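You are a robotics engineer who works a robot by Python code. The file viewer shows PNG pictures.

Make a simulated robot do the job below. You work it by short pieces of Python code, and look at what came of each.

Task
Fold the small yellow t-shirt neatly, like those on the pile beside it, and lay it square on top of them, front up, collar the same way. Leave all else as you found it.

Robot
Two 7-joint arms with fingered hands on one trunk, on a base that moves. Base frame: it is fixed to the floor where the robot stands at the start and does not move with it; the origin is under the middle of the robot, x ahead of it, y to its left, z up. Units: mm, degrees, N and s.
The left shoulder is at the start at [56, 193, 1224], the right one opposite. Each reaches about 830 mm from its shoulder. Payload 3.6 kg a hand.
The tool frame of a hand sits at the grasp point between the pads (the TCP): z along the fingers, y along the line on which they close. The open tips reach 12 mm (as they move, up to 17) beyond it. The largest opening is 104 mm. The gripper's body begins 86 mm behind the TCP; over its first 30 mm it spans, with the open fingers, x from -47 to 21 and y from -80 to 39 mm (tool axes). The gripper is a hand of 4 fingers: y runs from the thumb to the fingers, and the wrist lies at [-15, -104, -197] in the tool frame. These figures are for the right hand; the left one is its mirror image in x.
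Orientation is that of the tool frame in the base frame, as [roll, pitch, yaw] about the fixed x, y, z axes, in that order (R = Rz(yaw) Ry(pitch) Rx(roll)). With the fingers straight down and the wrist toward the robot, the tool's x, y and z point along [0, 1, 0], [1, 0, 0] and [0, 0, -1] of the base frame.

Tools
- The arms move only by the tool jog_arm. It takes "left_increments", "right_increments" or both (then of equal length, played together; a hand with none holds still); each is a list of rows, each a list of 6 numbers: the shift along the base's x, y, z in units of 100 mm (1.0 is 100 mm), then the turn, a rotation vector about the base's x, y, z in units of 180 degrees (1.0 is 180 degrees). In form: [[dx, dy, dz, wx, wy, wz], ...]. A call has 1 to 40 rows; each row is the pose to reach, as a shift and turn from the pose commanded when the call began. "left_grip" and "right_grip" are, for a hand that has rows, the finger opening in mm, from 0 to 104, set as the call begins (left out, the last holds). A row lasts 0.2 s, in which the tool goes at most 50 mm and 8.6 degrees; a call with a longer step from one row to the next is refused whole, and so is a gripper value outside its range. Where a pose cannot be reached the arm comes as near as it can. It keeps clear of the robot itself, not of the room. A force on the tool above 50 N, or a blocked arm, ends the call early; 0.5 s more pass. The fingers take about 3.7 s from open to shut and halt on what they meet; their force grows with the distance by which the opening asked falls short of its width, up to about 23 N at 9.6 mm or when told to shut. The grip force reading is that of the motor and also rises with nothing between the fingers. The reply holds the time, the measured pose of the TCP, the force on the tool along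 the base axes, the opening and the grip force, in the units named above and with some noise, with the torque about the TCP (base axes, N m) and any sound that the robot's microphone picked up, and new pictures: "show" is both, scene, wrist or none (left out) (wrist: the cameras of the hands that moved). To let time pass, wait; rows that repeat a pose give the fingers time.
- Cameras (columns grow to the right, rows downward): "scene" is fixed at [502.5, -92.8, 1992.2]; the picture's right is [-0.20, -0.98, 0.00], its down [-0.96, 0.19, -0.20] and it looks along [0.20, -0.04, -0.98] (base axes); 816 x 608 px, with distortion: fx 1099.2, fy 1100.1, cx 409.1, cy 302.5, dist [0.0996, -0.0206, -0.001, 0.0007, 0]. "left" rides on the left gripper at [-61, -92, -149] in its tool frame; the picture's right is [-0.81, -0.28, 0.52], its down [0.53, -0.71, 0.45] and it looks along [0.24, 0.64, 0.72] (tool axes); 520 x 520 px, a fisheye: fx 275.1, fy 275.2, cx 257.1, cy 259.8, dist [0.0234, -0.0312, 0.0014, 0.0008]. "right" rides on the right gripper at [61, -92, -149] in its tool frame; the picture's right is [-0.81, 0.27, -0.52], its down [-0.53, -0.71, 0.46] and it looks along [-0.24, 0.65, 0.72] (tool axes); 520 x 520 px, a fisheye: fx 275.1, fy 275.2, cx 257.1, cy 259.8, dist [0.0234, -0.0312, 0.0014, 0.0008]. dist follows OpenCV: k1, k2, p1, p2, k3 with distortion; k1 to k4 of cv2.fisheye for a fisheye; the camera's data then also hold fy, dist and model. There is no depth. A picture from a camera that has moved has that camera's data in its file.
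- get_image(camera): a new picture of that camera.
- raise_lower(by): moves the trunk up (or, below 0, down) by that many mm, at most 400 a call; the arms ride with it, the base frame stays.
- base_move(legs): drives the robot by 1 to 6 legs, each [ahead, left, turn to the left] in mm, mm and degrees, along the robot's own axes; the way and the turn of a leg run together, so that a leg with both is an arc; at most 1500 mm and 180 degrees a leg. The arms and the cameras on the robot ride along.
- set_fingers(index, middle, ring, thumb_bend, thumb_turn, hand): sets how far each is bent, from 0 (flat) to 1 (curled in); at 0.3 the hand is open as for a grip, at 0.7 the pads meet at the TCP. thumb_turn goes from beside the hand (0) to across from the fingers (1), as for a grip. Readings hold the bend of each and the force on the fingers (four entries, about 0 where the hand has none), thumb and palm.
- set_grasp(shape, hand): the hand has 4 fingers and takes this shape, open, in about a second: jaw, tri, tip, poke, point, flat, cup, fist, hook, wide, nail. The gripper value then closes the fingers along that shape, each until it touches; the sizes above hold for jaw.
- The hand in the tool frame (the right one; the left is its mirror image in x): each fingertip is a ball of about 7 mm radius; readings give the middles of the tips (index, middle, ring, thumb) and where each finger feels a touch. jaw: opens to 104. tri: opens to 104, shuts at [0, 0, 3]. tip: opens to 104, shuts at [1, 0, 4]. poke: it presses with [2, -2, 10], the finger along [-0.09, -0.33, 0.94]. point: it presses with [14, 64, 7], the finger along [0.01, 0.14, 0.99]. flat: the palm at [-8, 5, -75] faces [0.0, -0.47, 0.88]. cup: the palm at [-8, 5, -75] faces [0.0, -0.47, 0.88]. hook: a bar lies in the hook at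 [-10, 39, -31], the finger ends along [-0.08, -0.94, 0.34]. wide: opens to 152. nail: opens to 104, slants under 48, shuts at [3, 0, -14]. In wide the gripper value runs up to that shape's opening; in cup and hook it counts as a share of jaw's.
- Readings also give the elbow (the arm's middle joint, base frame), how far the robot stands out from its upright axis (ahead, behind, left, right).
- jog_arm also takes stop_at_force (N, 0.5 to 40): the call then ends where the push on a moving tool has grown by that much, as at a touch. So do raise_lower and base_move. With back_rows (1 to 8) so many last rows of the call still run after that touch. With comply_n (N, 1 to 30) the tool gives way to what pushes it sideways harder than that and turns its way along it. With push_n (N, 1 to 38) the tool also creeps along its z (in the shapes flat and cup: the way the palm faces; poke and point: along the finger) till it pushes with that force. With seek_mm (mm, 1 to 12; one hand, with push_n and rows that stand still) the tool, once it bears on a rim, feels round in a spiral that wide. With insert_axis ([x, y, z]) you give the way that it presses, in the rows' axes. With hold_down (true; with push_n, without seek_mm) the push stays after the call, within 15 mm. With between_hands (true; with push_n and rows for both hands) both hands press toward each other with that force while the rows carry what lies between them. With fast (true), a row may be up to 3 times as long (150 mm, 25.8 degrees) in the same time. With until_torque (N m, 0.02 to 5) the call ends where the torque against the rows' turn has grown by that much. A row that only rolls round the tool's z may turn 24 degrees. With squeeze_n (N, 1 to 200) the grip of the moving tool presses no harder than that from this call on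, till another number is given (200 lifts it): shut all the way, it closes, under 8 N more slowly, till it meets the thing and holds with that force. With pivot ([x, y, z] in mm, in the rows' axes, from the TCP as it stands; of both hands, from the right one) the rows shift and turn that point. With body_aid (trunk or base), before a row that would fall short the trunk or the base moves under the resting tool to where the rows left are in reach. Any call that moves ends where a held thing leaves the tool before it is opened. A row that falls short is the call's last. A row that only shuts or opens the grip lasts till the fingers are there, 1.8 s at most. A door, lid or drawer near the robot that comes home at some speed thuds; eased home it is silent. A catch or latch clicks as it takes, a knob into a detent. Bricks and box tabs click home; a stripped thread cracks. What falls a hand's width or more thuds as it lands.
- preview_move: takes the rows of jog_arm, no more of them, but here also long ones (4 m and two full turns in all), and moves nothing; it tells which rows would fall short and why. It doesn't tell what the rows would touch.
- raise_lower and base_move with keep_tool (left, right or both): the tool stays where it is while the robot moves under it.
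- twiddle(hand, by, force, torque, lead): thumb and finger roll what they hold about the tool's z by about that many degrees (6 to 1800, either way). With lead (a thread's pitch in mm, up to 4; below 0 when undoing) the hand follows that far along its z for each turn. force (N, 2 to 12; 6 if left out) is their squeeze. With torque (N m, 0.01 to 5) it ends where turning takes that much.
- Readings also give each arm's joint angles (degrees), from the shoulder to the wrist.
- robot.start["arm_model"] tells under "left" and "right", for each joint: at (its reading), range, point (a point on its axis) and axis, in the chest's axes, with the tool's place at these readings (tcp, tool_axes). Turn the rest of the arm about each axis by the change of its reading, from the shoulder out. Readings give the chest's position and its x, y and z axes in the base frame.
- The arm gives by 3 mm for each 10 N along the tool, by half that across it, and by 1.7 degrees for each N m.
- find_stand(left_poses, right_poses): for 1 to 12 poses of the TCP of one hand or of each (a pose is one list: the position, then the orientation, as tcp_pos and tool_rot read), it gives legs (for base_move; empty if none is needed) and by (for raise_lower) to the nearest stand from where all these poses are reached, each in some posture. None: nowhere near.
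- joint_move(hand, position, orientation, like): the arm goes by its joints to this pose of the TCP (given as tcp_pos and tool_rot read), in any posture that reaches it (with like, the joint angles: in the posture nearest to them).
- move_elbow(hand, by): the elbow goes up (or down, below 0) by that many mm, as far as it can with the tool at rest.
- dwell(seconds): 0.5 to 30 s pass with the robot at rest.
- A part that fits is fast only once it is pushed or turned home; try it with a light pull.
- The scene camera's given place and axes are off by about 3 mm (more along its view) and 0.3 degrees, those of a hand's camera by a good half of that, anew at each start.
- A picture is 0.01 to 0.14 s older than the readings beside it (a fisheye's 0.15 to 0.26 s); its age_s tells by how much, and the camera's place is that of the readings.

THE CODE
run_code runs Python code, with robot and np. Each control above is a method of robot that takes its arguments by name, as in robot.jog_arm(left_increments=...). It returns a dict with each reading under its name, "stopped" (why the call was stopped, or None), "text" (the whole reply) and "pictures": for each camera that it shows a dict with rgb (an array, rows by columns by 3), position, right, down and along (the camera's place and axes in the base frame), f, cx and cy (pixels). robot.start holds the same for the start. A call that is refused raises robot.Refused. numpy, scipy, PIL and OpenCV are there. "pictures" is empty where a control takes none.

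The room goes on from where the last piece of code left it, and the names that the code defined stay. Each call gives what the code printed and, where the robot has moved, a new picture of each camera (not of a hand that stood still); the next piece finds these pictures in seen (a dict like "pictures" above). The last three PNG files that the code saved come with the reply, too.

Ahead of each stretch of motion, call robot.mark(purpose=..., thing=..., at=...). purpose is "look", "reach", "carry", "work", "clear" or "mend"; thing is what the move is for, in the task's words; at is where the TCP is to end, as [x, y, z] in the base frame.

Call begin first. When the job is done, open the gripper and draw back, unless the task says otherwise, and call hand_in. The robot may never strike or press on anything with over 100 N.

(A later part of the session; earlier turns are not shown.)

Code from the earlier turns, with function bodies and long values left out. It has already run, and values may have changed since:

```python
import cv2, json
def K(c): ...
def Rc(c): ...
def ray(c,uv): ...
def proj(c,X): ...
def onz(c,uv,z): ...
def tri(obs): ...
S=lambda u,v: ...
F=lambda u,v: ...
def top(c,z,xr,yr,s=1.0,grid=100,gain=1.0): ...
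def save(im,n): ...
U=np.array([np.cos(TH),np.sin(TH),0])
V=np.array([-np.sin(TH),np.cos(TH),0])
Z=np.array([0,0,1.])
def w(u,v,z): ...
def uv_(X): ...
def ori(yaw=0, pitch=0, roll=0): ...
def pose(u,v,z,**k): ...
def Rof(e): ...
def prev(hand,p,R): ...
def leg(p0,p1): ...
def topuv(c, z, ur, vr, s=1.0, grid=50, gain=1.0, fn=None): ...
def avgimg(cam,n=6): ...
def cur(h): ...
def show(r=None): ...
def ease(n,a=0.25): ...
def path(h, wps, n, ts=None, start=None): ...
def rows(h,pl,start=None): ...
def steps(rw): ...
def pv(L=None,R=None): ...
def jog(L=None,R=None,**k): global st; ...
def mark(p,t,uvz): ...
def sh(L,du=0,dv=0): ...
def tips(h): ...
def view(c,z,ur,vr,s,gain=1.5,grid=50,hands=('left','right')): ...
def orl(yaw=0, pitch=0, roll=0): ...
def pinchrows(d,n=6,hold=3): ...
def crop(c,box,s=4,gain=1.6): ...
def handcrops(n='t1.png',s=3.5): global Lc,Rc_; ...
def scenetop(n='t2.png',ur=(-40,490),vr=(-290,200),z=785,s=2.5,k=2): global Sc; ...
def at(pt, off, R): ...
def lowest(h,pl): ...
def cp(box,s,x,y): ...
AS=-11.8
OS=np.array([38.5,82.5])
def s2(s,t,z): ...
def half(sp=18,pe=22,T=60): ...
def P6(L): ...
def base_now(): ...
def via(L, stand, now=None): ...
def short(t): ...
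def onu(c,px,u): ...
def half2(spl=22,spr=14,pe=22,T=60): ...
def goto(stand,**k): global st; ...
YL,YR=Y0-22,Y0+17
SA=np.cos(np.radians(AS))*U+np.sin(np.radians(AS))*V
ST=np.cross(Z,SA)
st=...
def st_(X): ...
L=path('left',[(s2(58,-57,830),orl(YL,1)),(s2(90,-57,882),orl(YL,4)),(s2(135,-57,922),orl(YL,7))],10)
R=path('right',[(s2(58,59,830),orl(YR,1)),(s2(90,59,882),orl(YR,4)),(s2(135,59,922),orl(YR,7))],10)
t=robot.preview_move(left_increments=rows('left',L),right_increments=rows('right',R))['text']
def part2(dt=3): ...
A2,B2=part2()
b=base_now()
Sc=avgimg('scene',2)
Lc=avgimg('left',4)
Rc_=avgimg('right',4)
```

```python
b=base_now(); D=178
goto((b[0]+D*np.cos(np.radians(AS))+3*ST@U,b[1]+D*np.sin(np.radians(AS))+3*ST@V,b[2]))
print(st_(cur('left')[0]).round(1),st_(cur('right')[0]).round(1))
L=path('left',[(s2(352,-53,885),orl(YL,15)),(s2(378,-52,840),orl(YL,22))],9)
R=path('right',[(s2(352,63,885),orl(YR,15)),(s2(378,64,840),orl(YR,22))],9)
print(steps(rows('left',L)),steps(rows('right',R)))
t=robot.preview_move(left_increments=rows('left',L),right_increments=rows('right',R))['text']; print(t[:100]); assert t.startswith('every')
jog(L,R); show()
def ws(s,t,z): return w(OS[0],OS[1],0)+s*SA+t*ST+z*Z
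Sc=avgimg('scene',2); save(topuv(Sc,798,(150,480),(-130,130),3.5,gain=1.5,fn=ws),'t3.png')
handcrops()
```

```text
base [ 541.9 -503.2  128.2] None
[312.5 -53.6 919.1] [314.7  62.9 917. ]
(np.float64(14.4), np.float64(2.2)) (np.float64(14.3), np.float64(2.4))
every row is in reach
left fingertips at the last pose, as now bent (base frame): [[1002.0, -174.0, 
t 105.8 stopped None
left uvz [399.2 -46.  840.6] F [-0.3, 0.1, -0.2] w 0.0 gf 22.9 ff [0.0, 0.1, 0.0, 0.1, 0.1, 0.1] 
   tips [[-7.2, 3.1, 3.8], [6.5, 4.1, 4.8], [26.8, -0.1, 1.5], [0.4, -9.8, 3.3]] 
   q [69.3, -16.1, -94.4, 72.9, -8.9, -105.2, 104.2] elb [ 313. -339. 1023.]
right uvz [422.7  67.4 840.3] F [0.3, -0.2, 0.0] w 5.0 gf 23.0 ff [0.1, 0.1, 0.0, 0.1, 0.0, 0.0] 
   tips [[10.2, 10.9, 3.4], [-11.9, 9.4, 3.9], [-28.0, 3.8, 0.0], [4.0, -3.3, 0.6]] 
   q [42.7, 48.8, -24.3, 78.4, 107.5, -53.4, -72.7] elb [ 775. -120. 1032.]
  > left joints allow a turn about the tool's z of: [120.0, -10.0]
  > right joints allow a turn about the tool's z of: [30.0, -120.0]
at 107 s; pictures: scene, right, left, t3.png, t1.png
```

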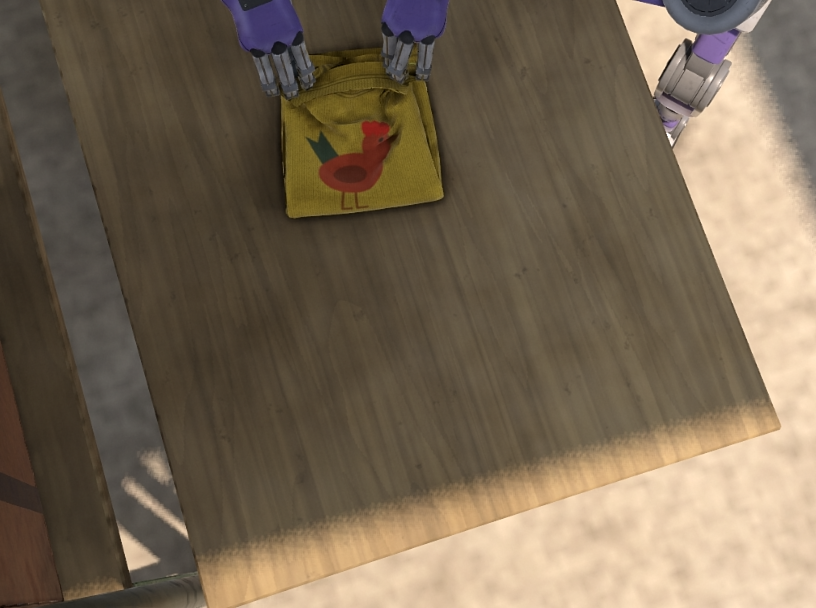

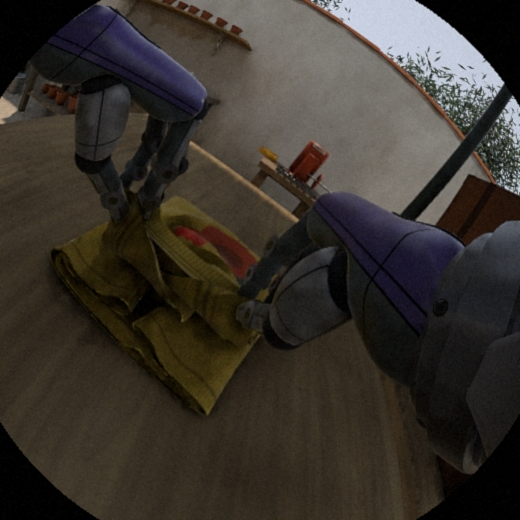

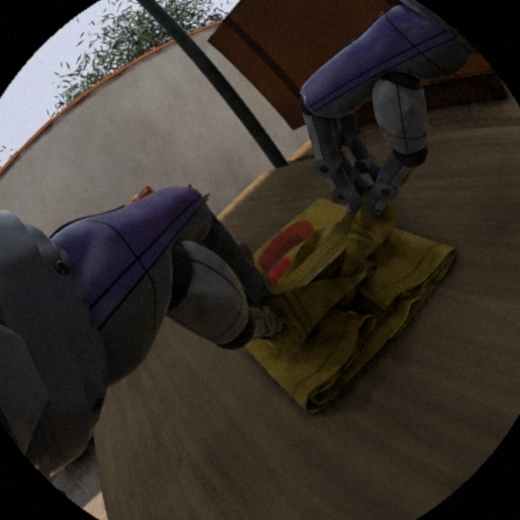

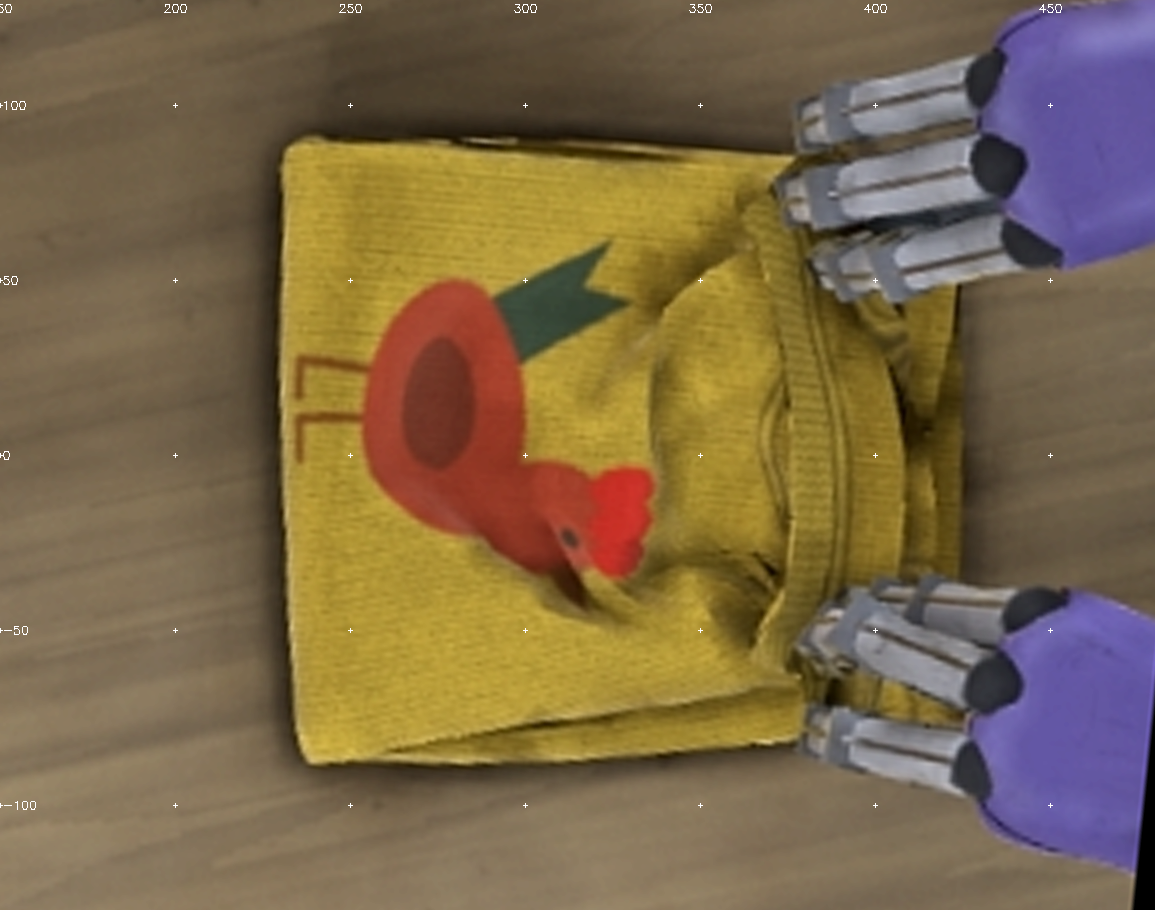

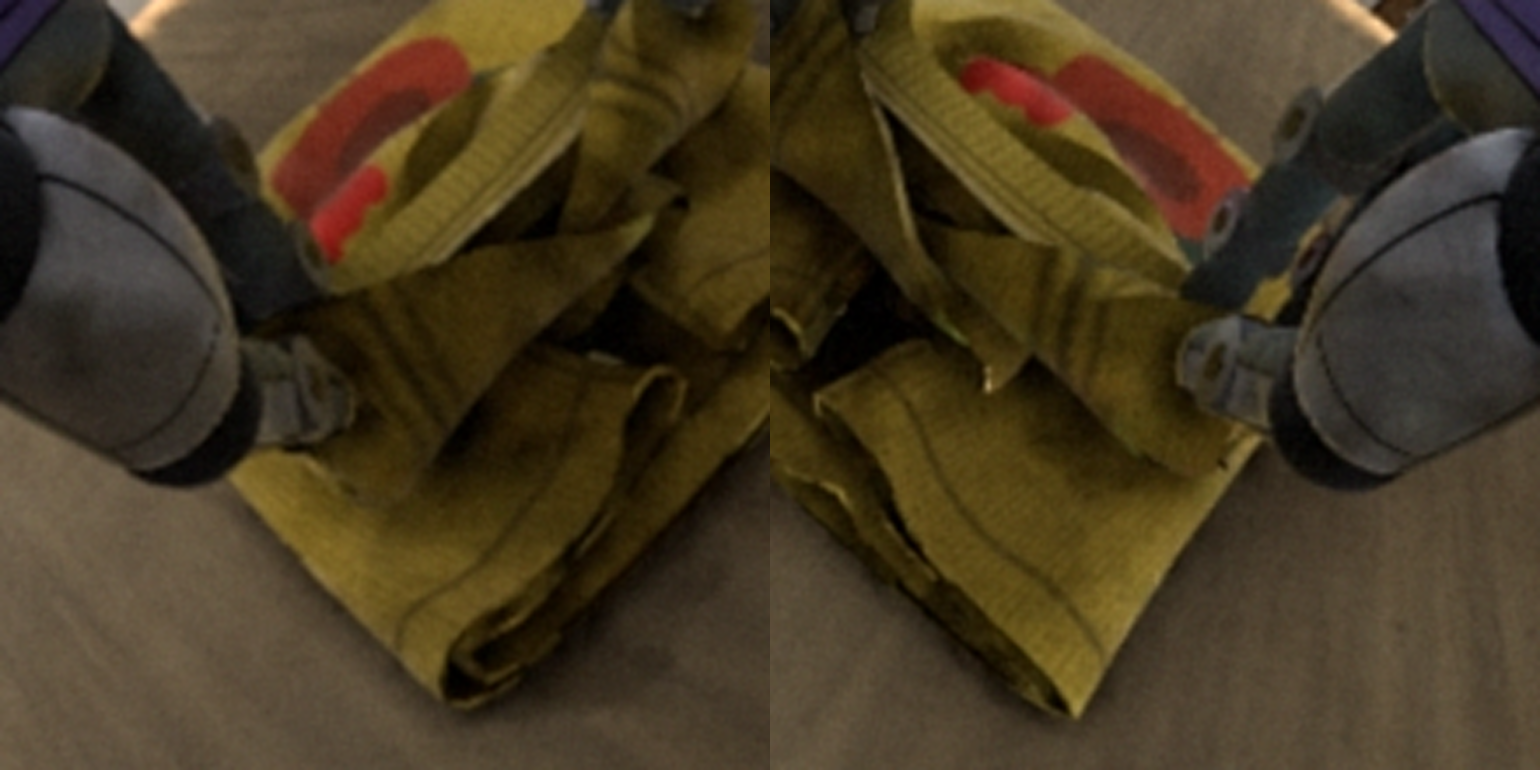

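```python
L=path('left',[(s2(385,-56,820),orl(YL,24))],4); R=path('right',[(s2(385,61,820),orl(YR,24))],4)
t=robot.preview_move(left_increments=rows('left',L),right_increments=rows('right',R))['text']; print(t[:200]); assert t.startswith('every')
jog(L,R)
mark('clear','yellow t-shirt, shoulders',s2(388,-56,820))
L=path('left',[(s2(390,-56,821),orl(YL,20))],6); R=path('right',[(s2(390,61,821),orl(YR,20))],6)
jog(L,R,left_grip=36,right_grip=36); show()
Sc=avgimg('scene',2); save(topuv(Sc,802,(200,480),(-130,130),3.5,gain=1.5,fn=ws),'t3.png')
Lc=avgimg('left',4); Rc_=avgimg('right',4)
save(np.hstack([crop(Lc,(230,170,470,430),3.2,2.8),crop(Rc_,(40,170,280,430),3.2,2.8)]),'t1.png')
def tips_s(h):
    p,R=cur(h); return st_(p+R.apply(np.array(st[h+'_fingertips'])))
print(tips_s('left').round(1),tips_s('right').round(1))
```

```text
every row is in reach
left fingertips at the last pose, as now bent (base frame): [[1007.0, -179.0, 817.0], [1000.0, -190.0, 817.0], [995.0, -211.0, 819.0], [1014.0, -192.0, 813.0]]
right fingertips a
t 109.8 stopped None
left uvz [409.  -52.4 820.6] F [-0.2, 0.2, -0.7] w 36.3 gf 0.1 ff [0.1, 0.1, 0.0, 0.0, 0.0, 0.0] 
   tips [[-6.3, 25.0, 4.2], [10.7, 24.5, 4.0], [27.7, 24.2, 0.2], [0.0, -26.2, 2.6]] 
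   q [62.4, -16.7, -89.5, 70.5, -16.3, -102.4, 100.4] elb [ 331. -357. 1001.]
right uvz [433.5  62.4 820.6] F [0.3, -0.3, -0.2] w 36.8 gf 0.1 ff [0.0, 0.0, 0.0, 0.1, 0.0, 0.0] 
   tips [[6.1, 25.0, 3.6], [-11.5, 24.2, 3.7], [-27.8, 24.7, 0.1], [0.1, -26.0, 3.4]] 
   q [41.1, 48.7, -24.6, 77.6, 106.9, -53.3, -74.6] elb [ 778. -125. 1029.]
  > left joints allow a turn about the tool's z of: [180.0, -10.0]
  > right joints allow a turn about the tool's z of: [30.0, -120.0]
[[369.6 -41.1 825.3]
 [363.7 -57.  825.3]
 [358.8 -73.4 828.8]
 [412.2 -65.2 809.1]] [[369.   47.9 825.8]
 [364.4  64.9 825.5]
 [360.2  80.7 829. ]
 [412.9  68.1 808.5]]
at 110 s; pictures: scene, right, left, t3.png, t1.png
```

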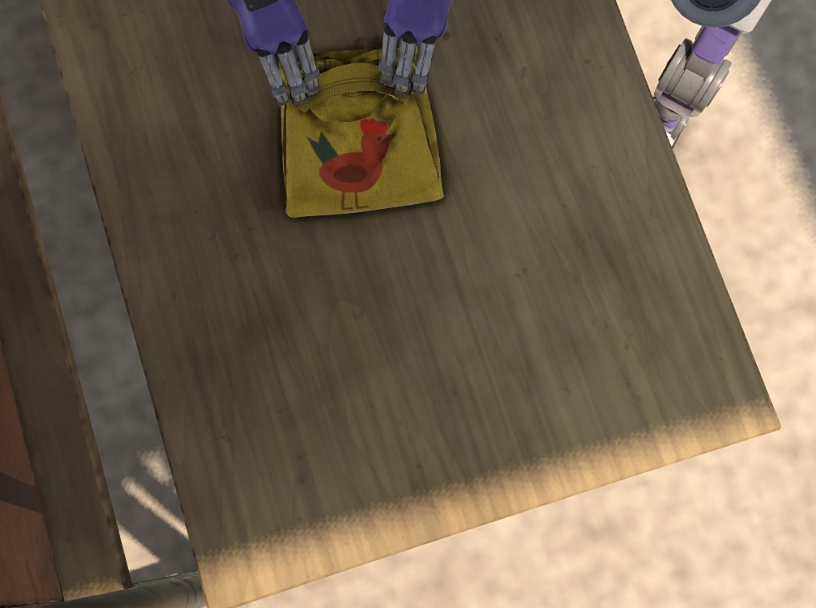

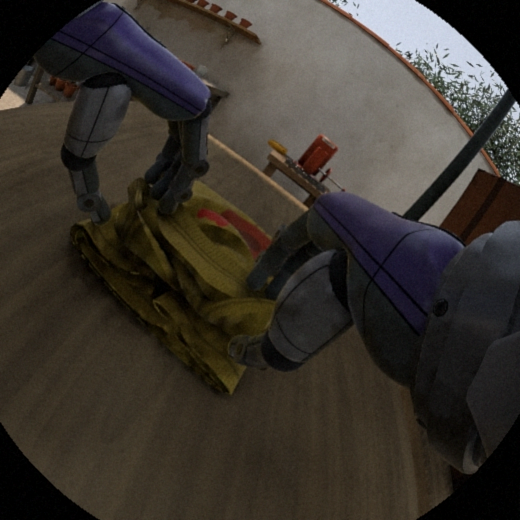

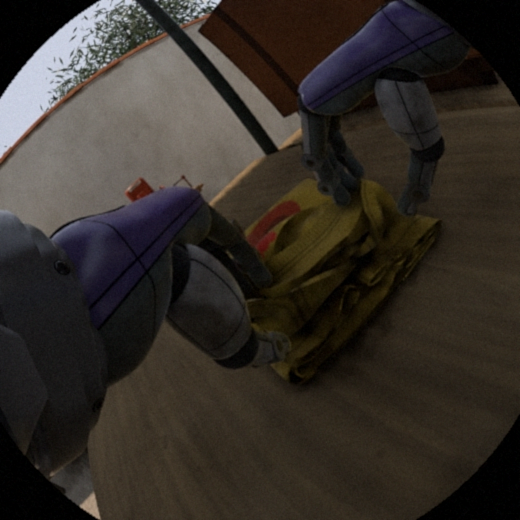

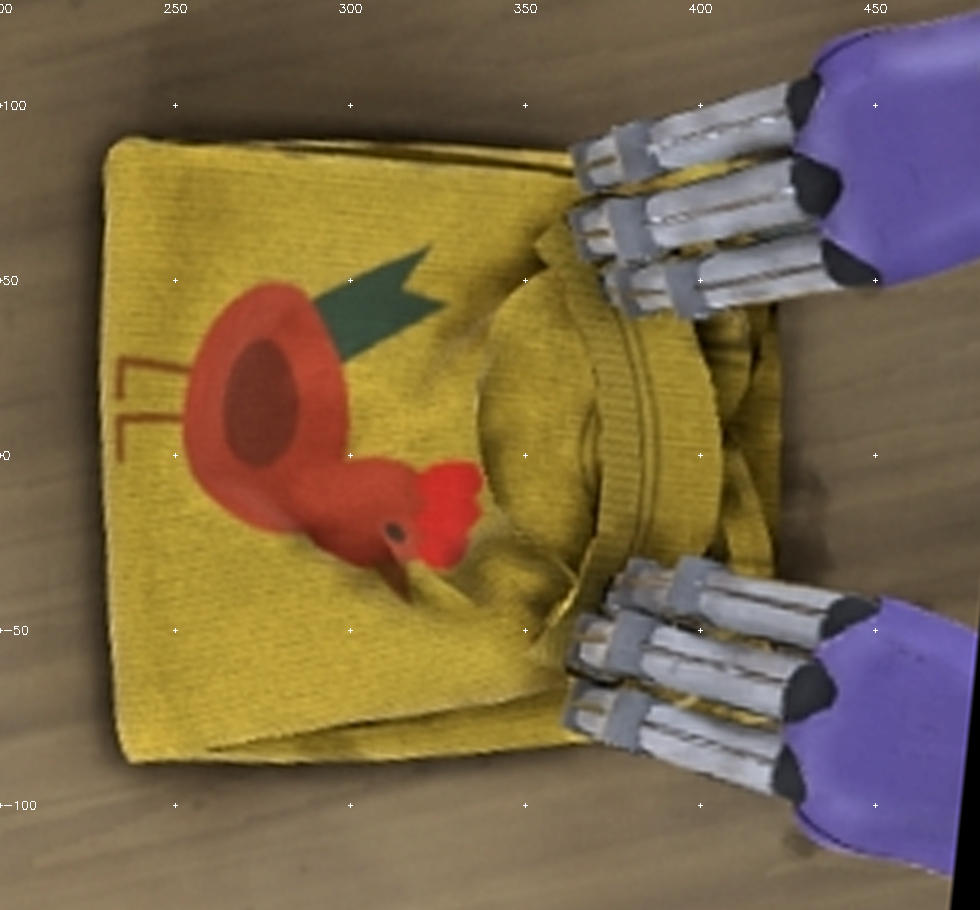

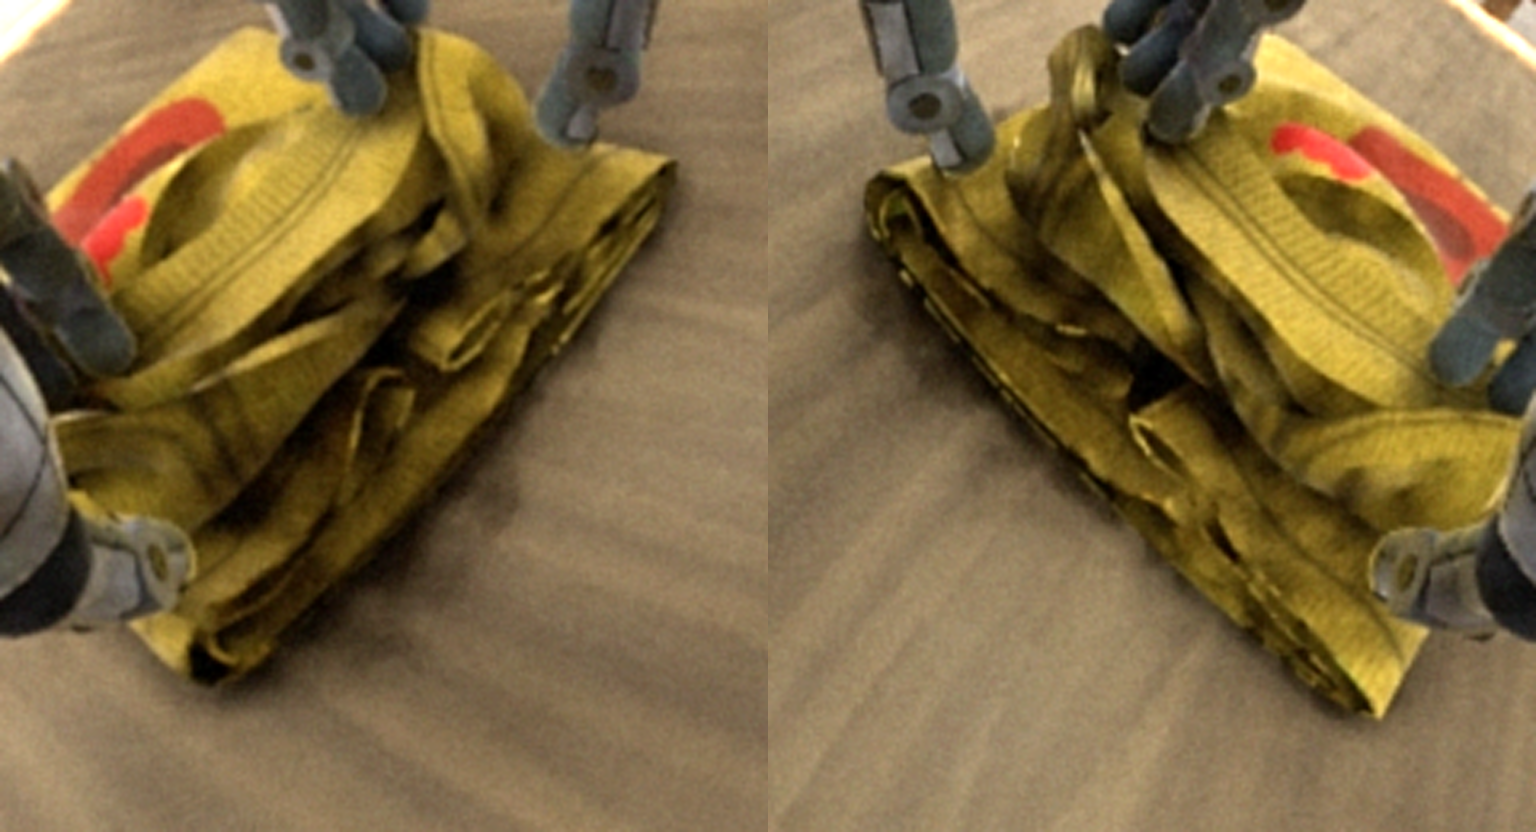

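```python
def sweep(c1,c2,ur,vr,zs,fn=None,s=1.5,sig=7):
    best=None; sc=[]
    for z in zs:
        a=np.log(topuv(c1,z,ur,vr,s,grid=0,fn=fn).astype(np.float32).sum(2)+10); b=np.log(topuv(c2,z,ur,vr,s,grid=0,fn=fn).astype(np.float32).sum(2)+10)
        G=lambda x,k: cv2.GaussianBlur(x,(0,0),k)
        a=G(a,1)-G(a,5); b=G(b,1)-G(b,5)
        sc.append(G(a*b,sig)/np.sqrt(G(a*a,sig)*G(b*b,sig)+1e-9))
    sc=np.array(sc); return np.array(zs)[sc.argmax(0)],sc.max(0)
def ptable(H,Q,ur,vr,s=1.5,step=10,q=0.6):
    us=list(range(ur[0]+step,ur[1],step)); print('     '+' '.join(f'{u:4d}' for u in us))
    for v in range(vr[1]-step,vr[0],-step):
        r=int((vr[1]-v)*s); print(f'{v:4d} '+' '.join((f'{H[r,int((u-ur[0])*s)]:4.0f}' if Q[r,int((u-ur[0])*s)]>q else '   .') for u in us))
H,Q=sweep(Lc,Rc_,(290,450),(-90,100),np.arange(780,836,1.0),fn=ws); ptable(H,Q,(290,450),(-90,100))
save(np.hstack([topuv(c,812,(290,450),(-100,100),4,gain=2.8,fn=ws,grid=20) for c in (Lc,Rc_)]),'t1.png')
```

```text
300  310  320  330  340  350  360  370  380  390  400  410  420  430  440
  90    .    .    .    .    .    .    .    .    .    .    .    .  793    .    .
  80    .    .    .    .    .    .    .    .    .    .    .    .    .    .    .
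  70    .    .    .    .    .    .    .    .    .    .    .    .    .    .    .
  60    .    .    .    .    .    .    .    .  828  826  810    .    .    .  809
  50    .    .    .    .    .    .    .    .  826  826    .    .    .    .    .
  40    .    .    .    .    .    .    .    .    .    .    .    .    .    .  815
  30    .    .    .    .    .    .    .    .    .    .    .    .    .    .  780
  20    .    .    .    .    .    .    .    .    .    .    .    .  780  785  782
  10    .    .    .    .  816    .    .    .    .    .    .  796    .    .  791
   0    .  815  817    .    .    .    .    .    .    .    .  820    .    .    .
 -10    .  814  816  817    .    .    .    .    .    .    .    .    .    .    .
 -20    .    .    .    .    .    .    .    .    .    .    .  832  831    .    .
 -30    .    .    .    .    .    .    .    .    .    .    .    .  834    .    .
 -40    .    .    .    .    .    .    .    .    .    .    .    .    .    .    .
 -50    .    .    .    .    .    .  814    .    .    .    .    .    .    .  812
 -60    .    .    .    .    .    .    .    .    .    .    .    .    .    .    .
 -70  828    .    .    .    .    .    .    .    .    .    .    .  796  795  782
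 -80    .  828    .    .    .    .    .    .    .    .    .    .  795  796  782
at 110 s; pictures: t1.png
```

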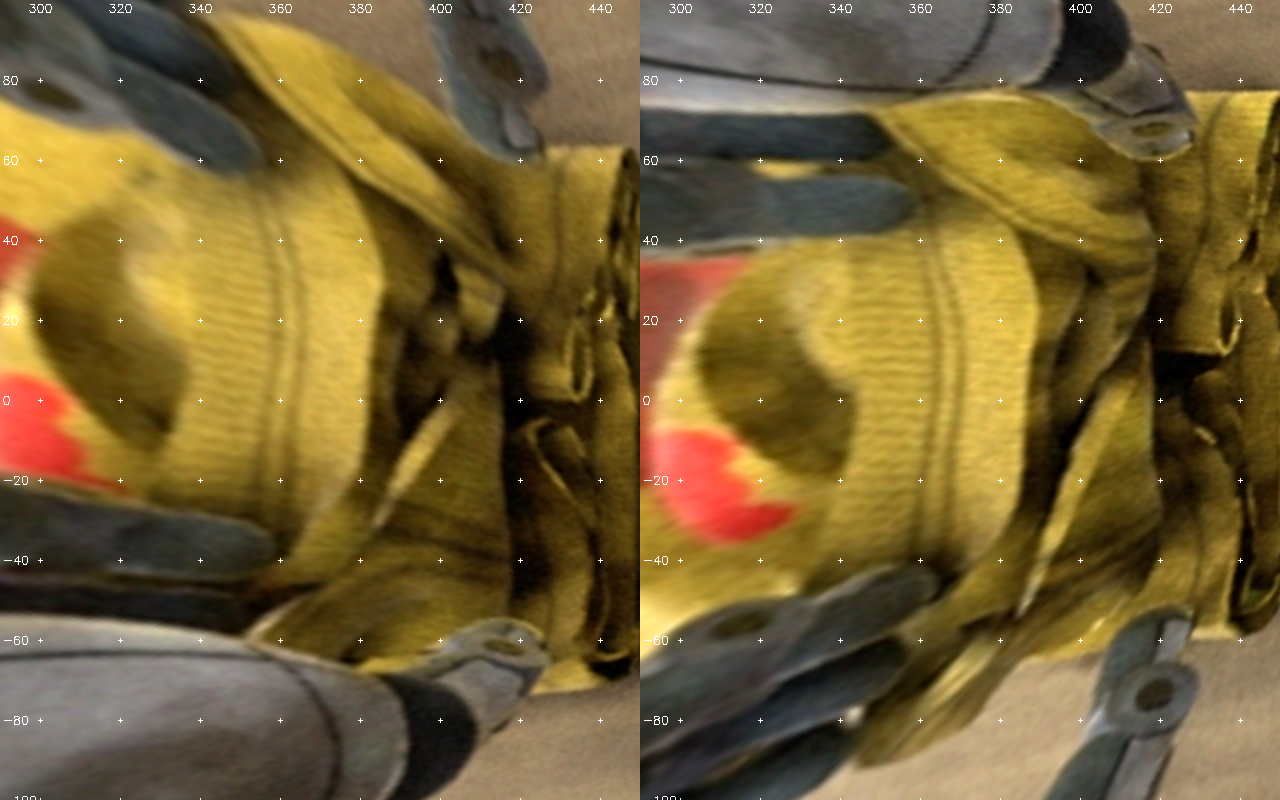

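```python
def ats(pt,off,R): return at(s2(*pt),off,R)
F1=[4,25,4]; F2=[4,37,4]; G1=[-3,25,4]; G2=[-3,37,4]
mark('work','yellow t-shirt, brush the collar flat',s2(470,-60,850))
ts=[0,.2,.38,.56,.8,.9,1]
L=path('left',[ats((350,-51,826),F2,orl(YL,6)),ats((344,-52,816),F2,orl(YL,-8)),ats((385,-54,814),F2,orl(YL,-10)),ats((438,-57,810),F2,orl(YL,-10)),ats((448,-57,820),F2,orl(YL,-9)),ats((448,-57,845),F2,orl(YL,-6))],24,ts=ts)
R=path('right',[ats((350,57,826),G2,orl(YR,6)),ats((345,58,816),G2,orl(YR,-8)),ats((385,60,814),G2,orl(YR,-10)),ats((438,63,810),G2,orl(YR,-10)),ats((448,63,820),G2,orl(YR,-9)),ats((448,63,845),G2,orl(YR,-6))],24,ts=ts)
print(steps(rows('left',L)),steps(rows('right',R)))
t=robot.preview_move(left_increments=rows('left',L),right_increments=rows('right',R))['text']; print(t[:600])
```

```text
(np.float64(14.5), np.float64(3.9)) (np.float64(14.1), np.float64(3.9))
every row is in reach
left fingertips at the last pose, as now bent (base frame): [[1085.0, -191.0, 846.0], [1077.0, -206.0, 846.0], [1069.0, -220.0, 850.0], [1127.0, -219.0, 853.0]]
right fingertips at the last pose, as now bent (base frame): [[1096.0, -81.0, 846.0], [1092.0, -65.0, 846.0], [1089.0, -48.0, 850.0], [1144.0, -66.0, 852.0]]
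at 110 s; pictures: scene
```

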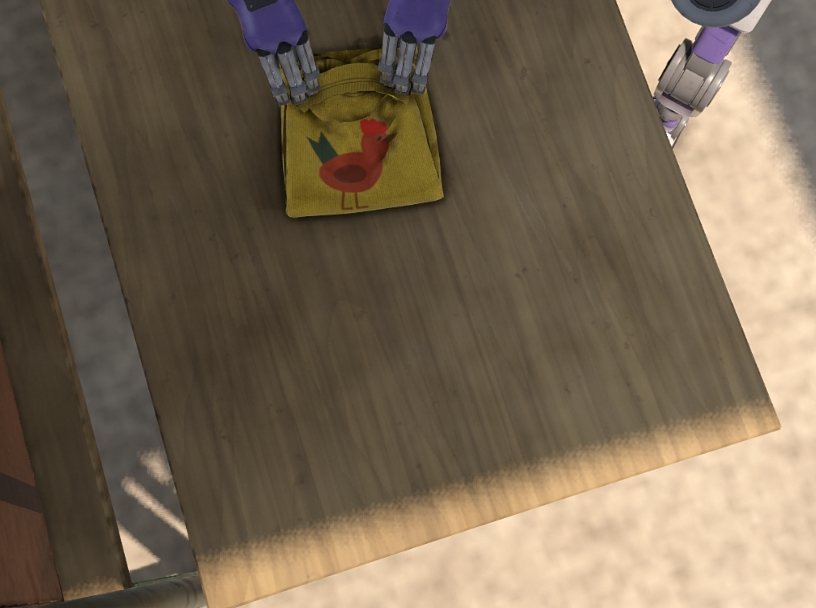

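```python
jog(L,R,left_grip=60,right_grip=60); show()
Sc=avgimg('scene',3); save(topuv(Sc,802,(200,490),(-130,130),3.5,gain=1.5,fn=ws),'t3.png')
Lc=avgimg('left',4); Rc_=avgimg('right',4)
save(np.hstack([crop(Lc,(230,150,470,410),3.2,2.2),crop(Rc_,(40,150,280,410),3.2,2.2)]),'t1.png')
```

```text
t 114.9 stopped None
left uvz [497.7 -81.4 853.3] F [-0.1, 0.0, -0.4] w 57.8 gf 0.1 ff [0.0, 0.1, 0.0, 0.0, 0.0, 0.0] 
   tips [[-6.1, 37.2, 3.6], [11.4, 37.6, 3.5], [27.8, 37.7, -0.6], [0.3, -38.0, 3.1]] 
   q [75.6, -21.0, -89.9, 76.6, 23.9, -106.0, 108.9] elb [ 325. -313. 1055.]
right uvz [526.4  52.7 852.1] F [0.3, -0.3, 0.2] w 58.8 gf 0.0 ff [0.0, 0.0, 0.0, 0.0, 0.0, 0.1] 
   tips [[6.4, 36.9, 3.8], [-10.7, 36.4, 4.8], [-27.9, 37.9, 0.3], [-0.1, -38.9, 2.7]] 
   q [46.4, 67.0, -35.6, 95.5, 89.8, -59.3, -45.8] elb [ 830. -104. 1108.]
  > left joints allow a turn about the tool's z of: [170.0, 0.0]
  > right joints allow a turn about the tool's z of: [60.0, -140.0]
at 115 s; pictures: scene, right, left, t3.png, t1.png
```

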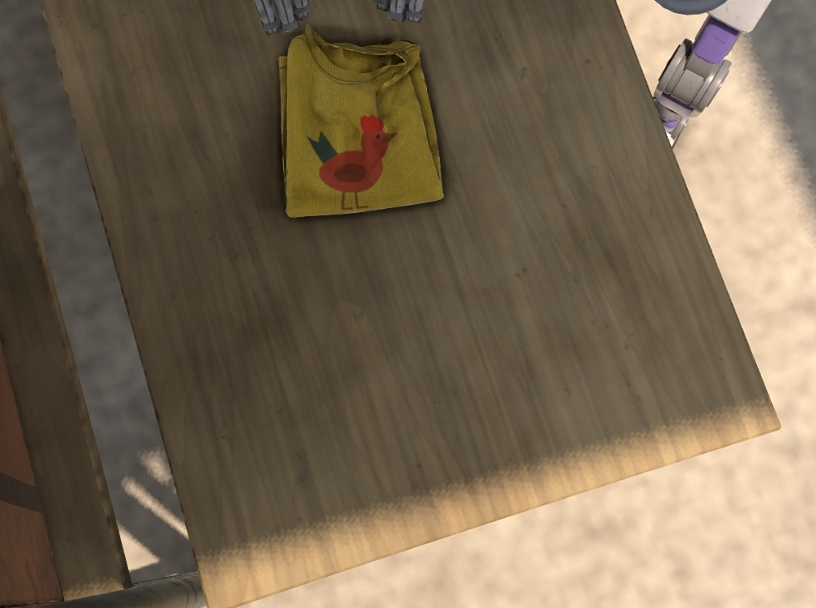

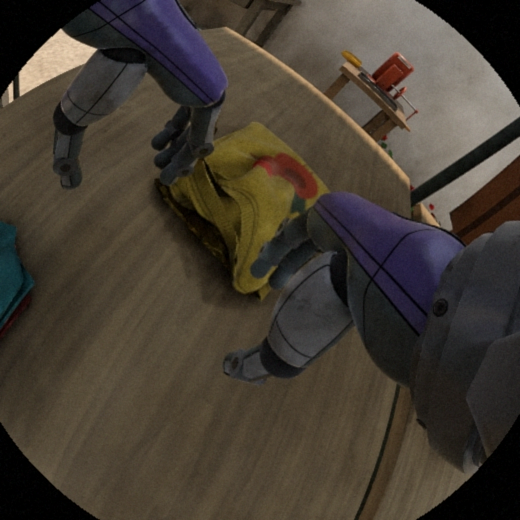

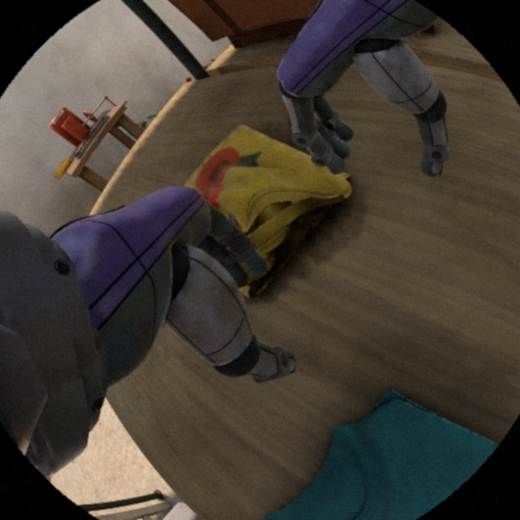

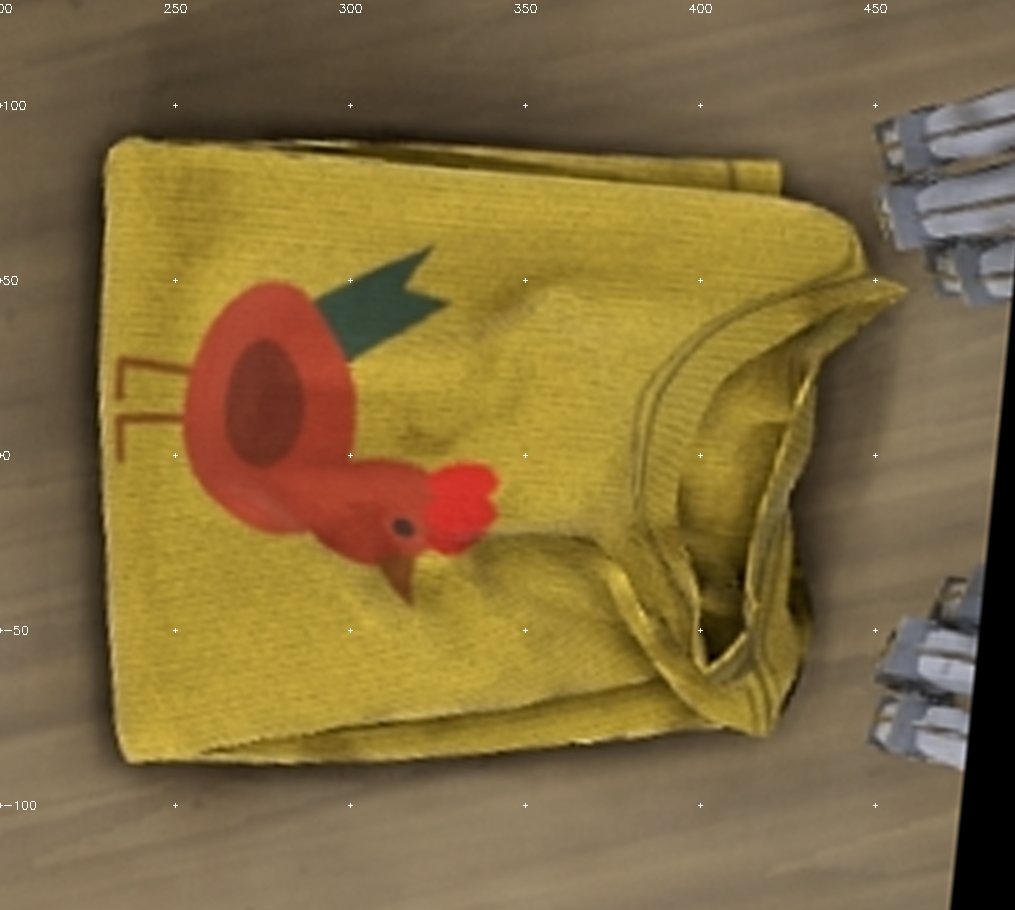

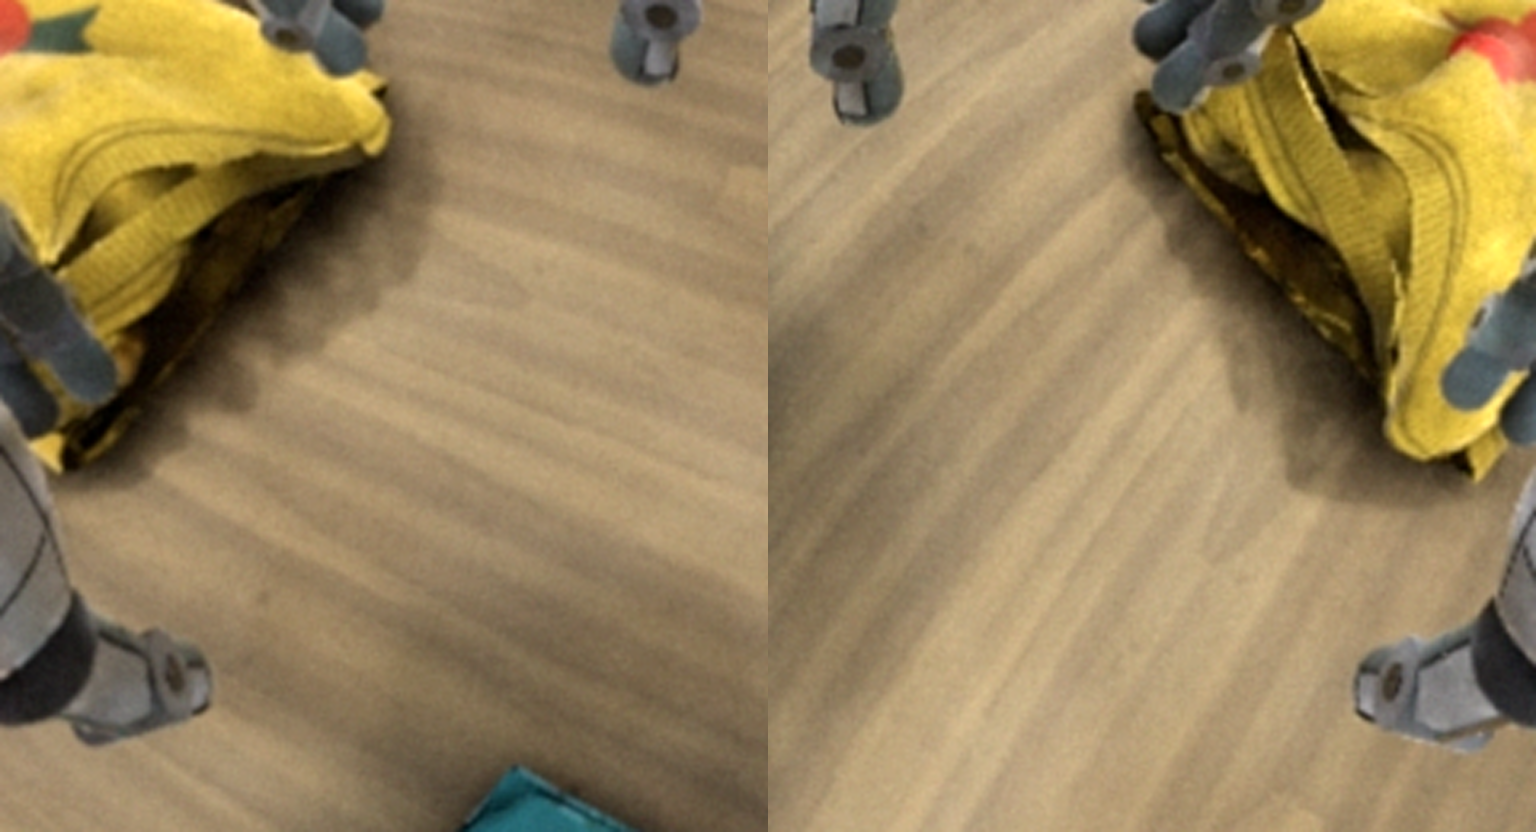

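```python
def spx(s,t,z=802): return proj(Sc,ws(s,t,z))[0]
bl=(230,150); br=(40,150)
for n,obs in [('near tip',[(Sc,spx(403,-61)),(Rc_,cp(br,3.2,1290-768,28))]),
  ('far hem corner',[(Sc,spx(423,84)),(Rc_,cp(br,3.2,1478-768,478))]),
  ('far hem corner LR',[(Lc,cp(bl,3.2,386,80)),(Rc_,cp(br,3.2,1478-768,478))]),
  ('near hem corner LR',[(Lc,cp(bl,3.2,65,468)),(Rc_,cp(br,3.2,1137-768,92))]),
  ('tail tip',[(Sc,spx(323,60)),(Lc,cp(bl,3.2,97,48))]),
  ('neck kink',[(Sc,spx(393,-20)),(Rc_,cp(br,3.2,1378-768,125))]),
  ('far collar tip',[(Sc,spx(459,47)),(Lc,cp(bl,3.2,375,155))])]:
    X,e=tri(obs); print(n,st_(X).round(1),e)
save(np.hstack([crop(Sc,(340,20,440,120),7,1.6),crop(Rc_,(150,130,250,230),7,2.2)]),'t1.png')
```

```text
near tip [393.  -58.  822.7] [array([-1.8,  0.8]), array([-1.7, -1.4])]
far hem corner [430.   84.5 786.6] [array([0.6, 0. ]), array([0.5, 0.7])]
far hem corner LR [435.5  81.  799.1] [array([1.7, 1.1]), array([ 1.4, -1.7])]
near hem corner LR [433.8 -71.4 801.8] [array([1.3, 0.7]), array([ 0.9, -1.1])]
tail tip [322.4  54.7 799.9] [array([4.8, 0.7]), array([ 3.1, -3.3])]
neck kink [387.  -18.2 815. ] [array([-1.5,  0.4]), array([-1.4, -1.1])]
far collar tip [454.5  48.2 813. ] [array([-1.6, -0.6]), array([-1.5,  1.5])]
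at 115 s; pictures: t1.png
```

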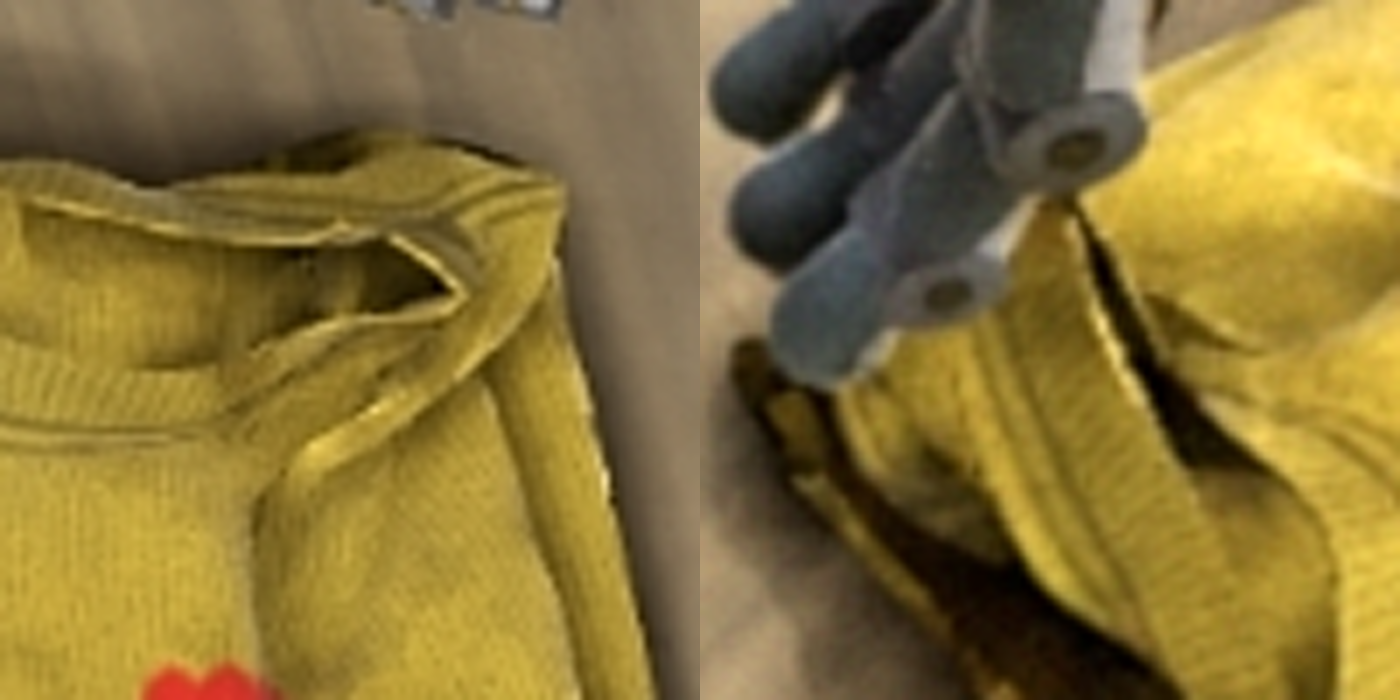

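```python
mark('mend','yellow t-shirt, near end of the collar',s2(397,-55,821))
L=path('left',[(s2(415,-56,850),orl(YL+4,0)),(s2(398,-55,838),orl(YL+6,3)),(s2(397,-55,822),orl(YL+6,4))],10)
print(steps(rows('left',L)))
t=robot.preview_move(left_increments=rows('left',L))['text']; print(t[:100]); assert t.startswith('every')
jog(L,None,left_grip=26); show(); print(tips_s('left').round(1))
Lc=avgimg('left',3); Rc_=avgimg('right',3)
save(np.hstack([crop(Lc,(220,240,360,380),5,2.2),crop(Rc_,(140,100,280,240),5,2.2)]),'t1.png')
```

```text
(np.float64(13.7), np.float64(2.0))
every row is in reach
left fingertips at the last pose, as now bent (base frame): [[987.0, -168.0, 8
t 117.4 stopped None
left uvz [415.9 -52.6 821.5] F [0.0, 0.2, -0.6] w 26.2 gf 0.1 ff [0.0, 0.1, 0.0, 0.1, 0.0, 0.0] 
   tips [[-6.5, 19.7, 4.6], [10.7, 19.4, 3.1], [28.3, 21.1, -0.4], [-0.3, -21.2, 2.3]] 
   q [76.8, -17.7, -94.1, 68.8, 17.6, -101.5, 111.1] elb [ 307. -317. 1053.]
right uvz [526.3  52.7 853. ] F [0.4, -0.3, 0.2] w 58.8 gf 0.1 ff [0.1, 0.0, 0.0, 0.1, 0.1, 0.0] 
   tips [[6.4, 36.9, 3.8], [-10.7, 36.4, 4.8], [-27.9, 37.9, 0.3], [-0.1, -38.9, 2.7]] 
   q [47.9, 67.8, -37.8, 95.6, 90.6, -58.4, -45.7] elb [ 831. -102. 1112.]
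  > left joints allow a turn about the tool's z of: [100.0, -10.0]
[[379.7 -43.4 818.3]
 [375.3 -60.  819.9]
 [369.1 -76.5 823.7]
 [417.3 -60.6 817.7]]
at 117 s; pictures: scene, left, t1.png
```

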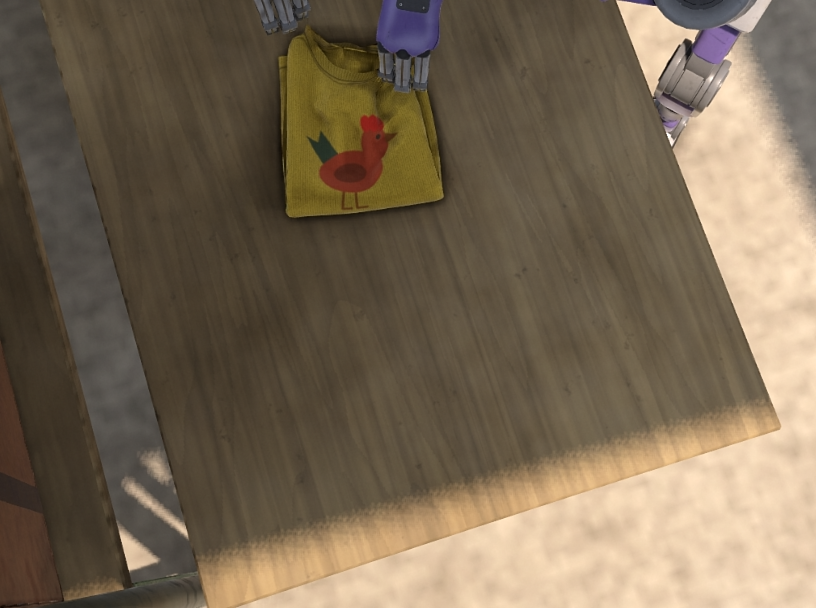

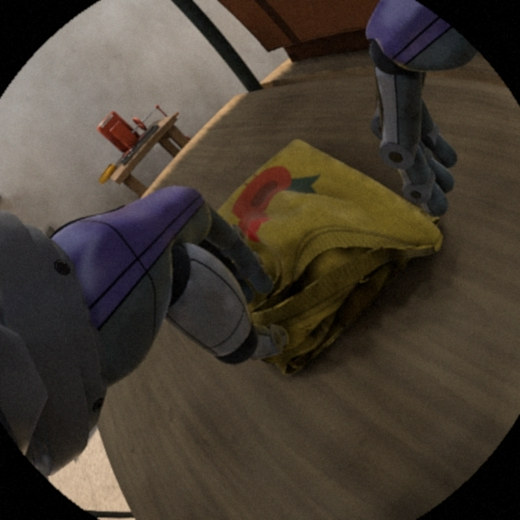

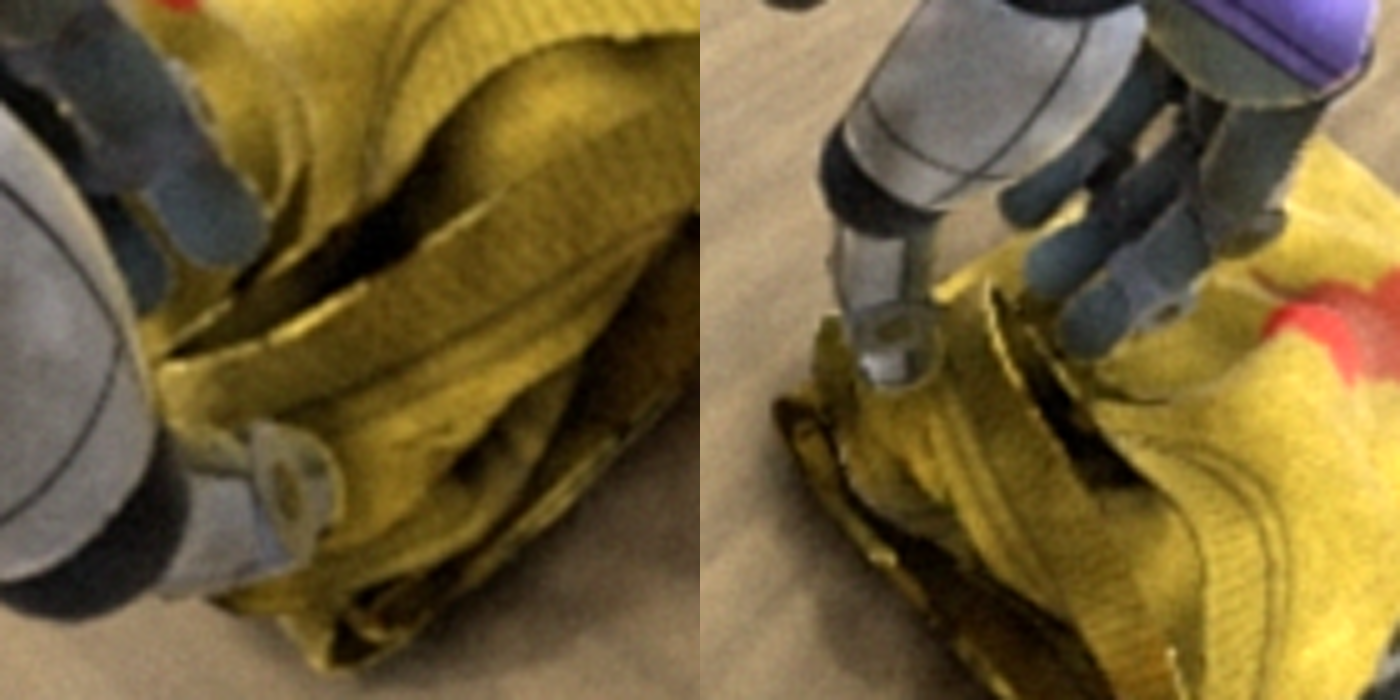

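```python
st=robot.jog_arm(left_increments=[[0]*6],left_grip=0); show()
L=path('left',[(s2(420,-56,828),orl(YL+2,10)),(s2(440,-57,820),orl(YL-4,20))],8)
t=robot.preview_move(left_increments=rows('left',L))['text']; print(t[:300]); assert t.startswith('every')
jog(L,None); show()
Sc=avgimg('scene',2); save(topuv(Sc,802,(200,490),(-130,130),3.5,gain=1.5,fn=ws),'t3.png')
```

```text
t 119.6 stopped None
left uvz [415.9 -52.6 821.5] F [0.0, -0.1, -0.5] w 0.0 gf 23.4 ff [0.1, 0.0, 0.0, 0.0, 0.0, 0.0] 
   tips [[-6.8, 2.0, 3.8], [12.6, 4.5, 3.4], [28.9, -1.0, -0.2], [2.1, -7.2, 3.2]] 
   q [76.8, -17.6, -94.1, 68.9, 17.6, -101.5, 111.2] elb [ 307. -317. 1053.]
right uvz [526.3  52.7 852.9] F [0.6, -0.4, 0.3] w 58.8 gf 0.0 ff [0.0, 0.1, 0.0, 0.0, 0.1, 0.1] 
   tips [[6.4, 36.9, 3.8], [-10.7, 36.4, 4.8], [-27.9, 37.9, 0.3], [-0.1, -38.9, 2.7]] 
   q [47.9, 67.7, -37.8, 95.6, 90.6, -58.4, -45.7] elb [ 831. -102. 1112.]
  > left joints allow a turn about the tool's z of: [100.0, -10.0]
every row is in reach
left fingertips at the last pose, as now bent (base frame): [[1062.0, -187.0, 817.0], [1051.0, -201.0, 818.0], [1048.0, -218.0, 820.0], [1066.0, -198.0, 815.0]]
t 121.6 stopped None
left uvz [457.5 -62.8 820.2] F [-0.3, -0.1, -0.1] w 0.0 gf 22.7 ff [0.0, 0.0, 0.0, 0.0, 0.0, 0.1] 
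   tips [[-5.8, 0.5, 3.5], [12.6, 4.5, 3.4], [28.9, -1.0, -0.2], [2.1, -7.2, 3.2]] 
   q [66.1, -20.7, -99.3, 70.7, -7.6, -104.5, 106.6] elb [ 344. -341. 1016.]
right uvz [526.3  52.8 853.1] F [0.4, 0.0, 0.1] w 58.8 gf 0.0 ff [0.1, 0.0, 0.0, 0.0, 0.0, 0.0] 
   tips [[6.4, 36.9, 3.8], [-10.7, 36.4, 4.8], [-27.9, 37.9, 0.3], [-0.1, -38.9, 2.7]] 
   q [47.9, 67.8, -37.8, 95.6, 90.6, -58.4, -45.7] elb [ 831. -102. 1112.]
  > left joints allow a turn about the tool's z of: [120.0, 0.0]
at 122 s; pictures: scene, left, t3.png
```

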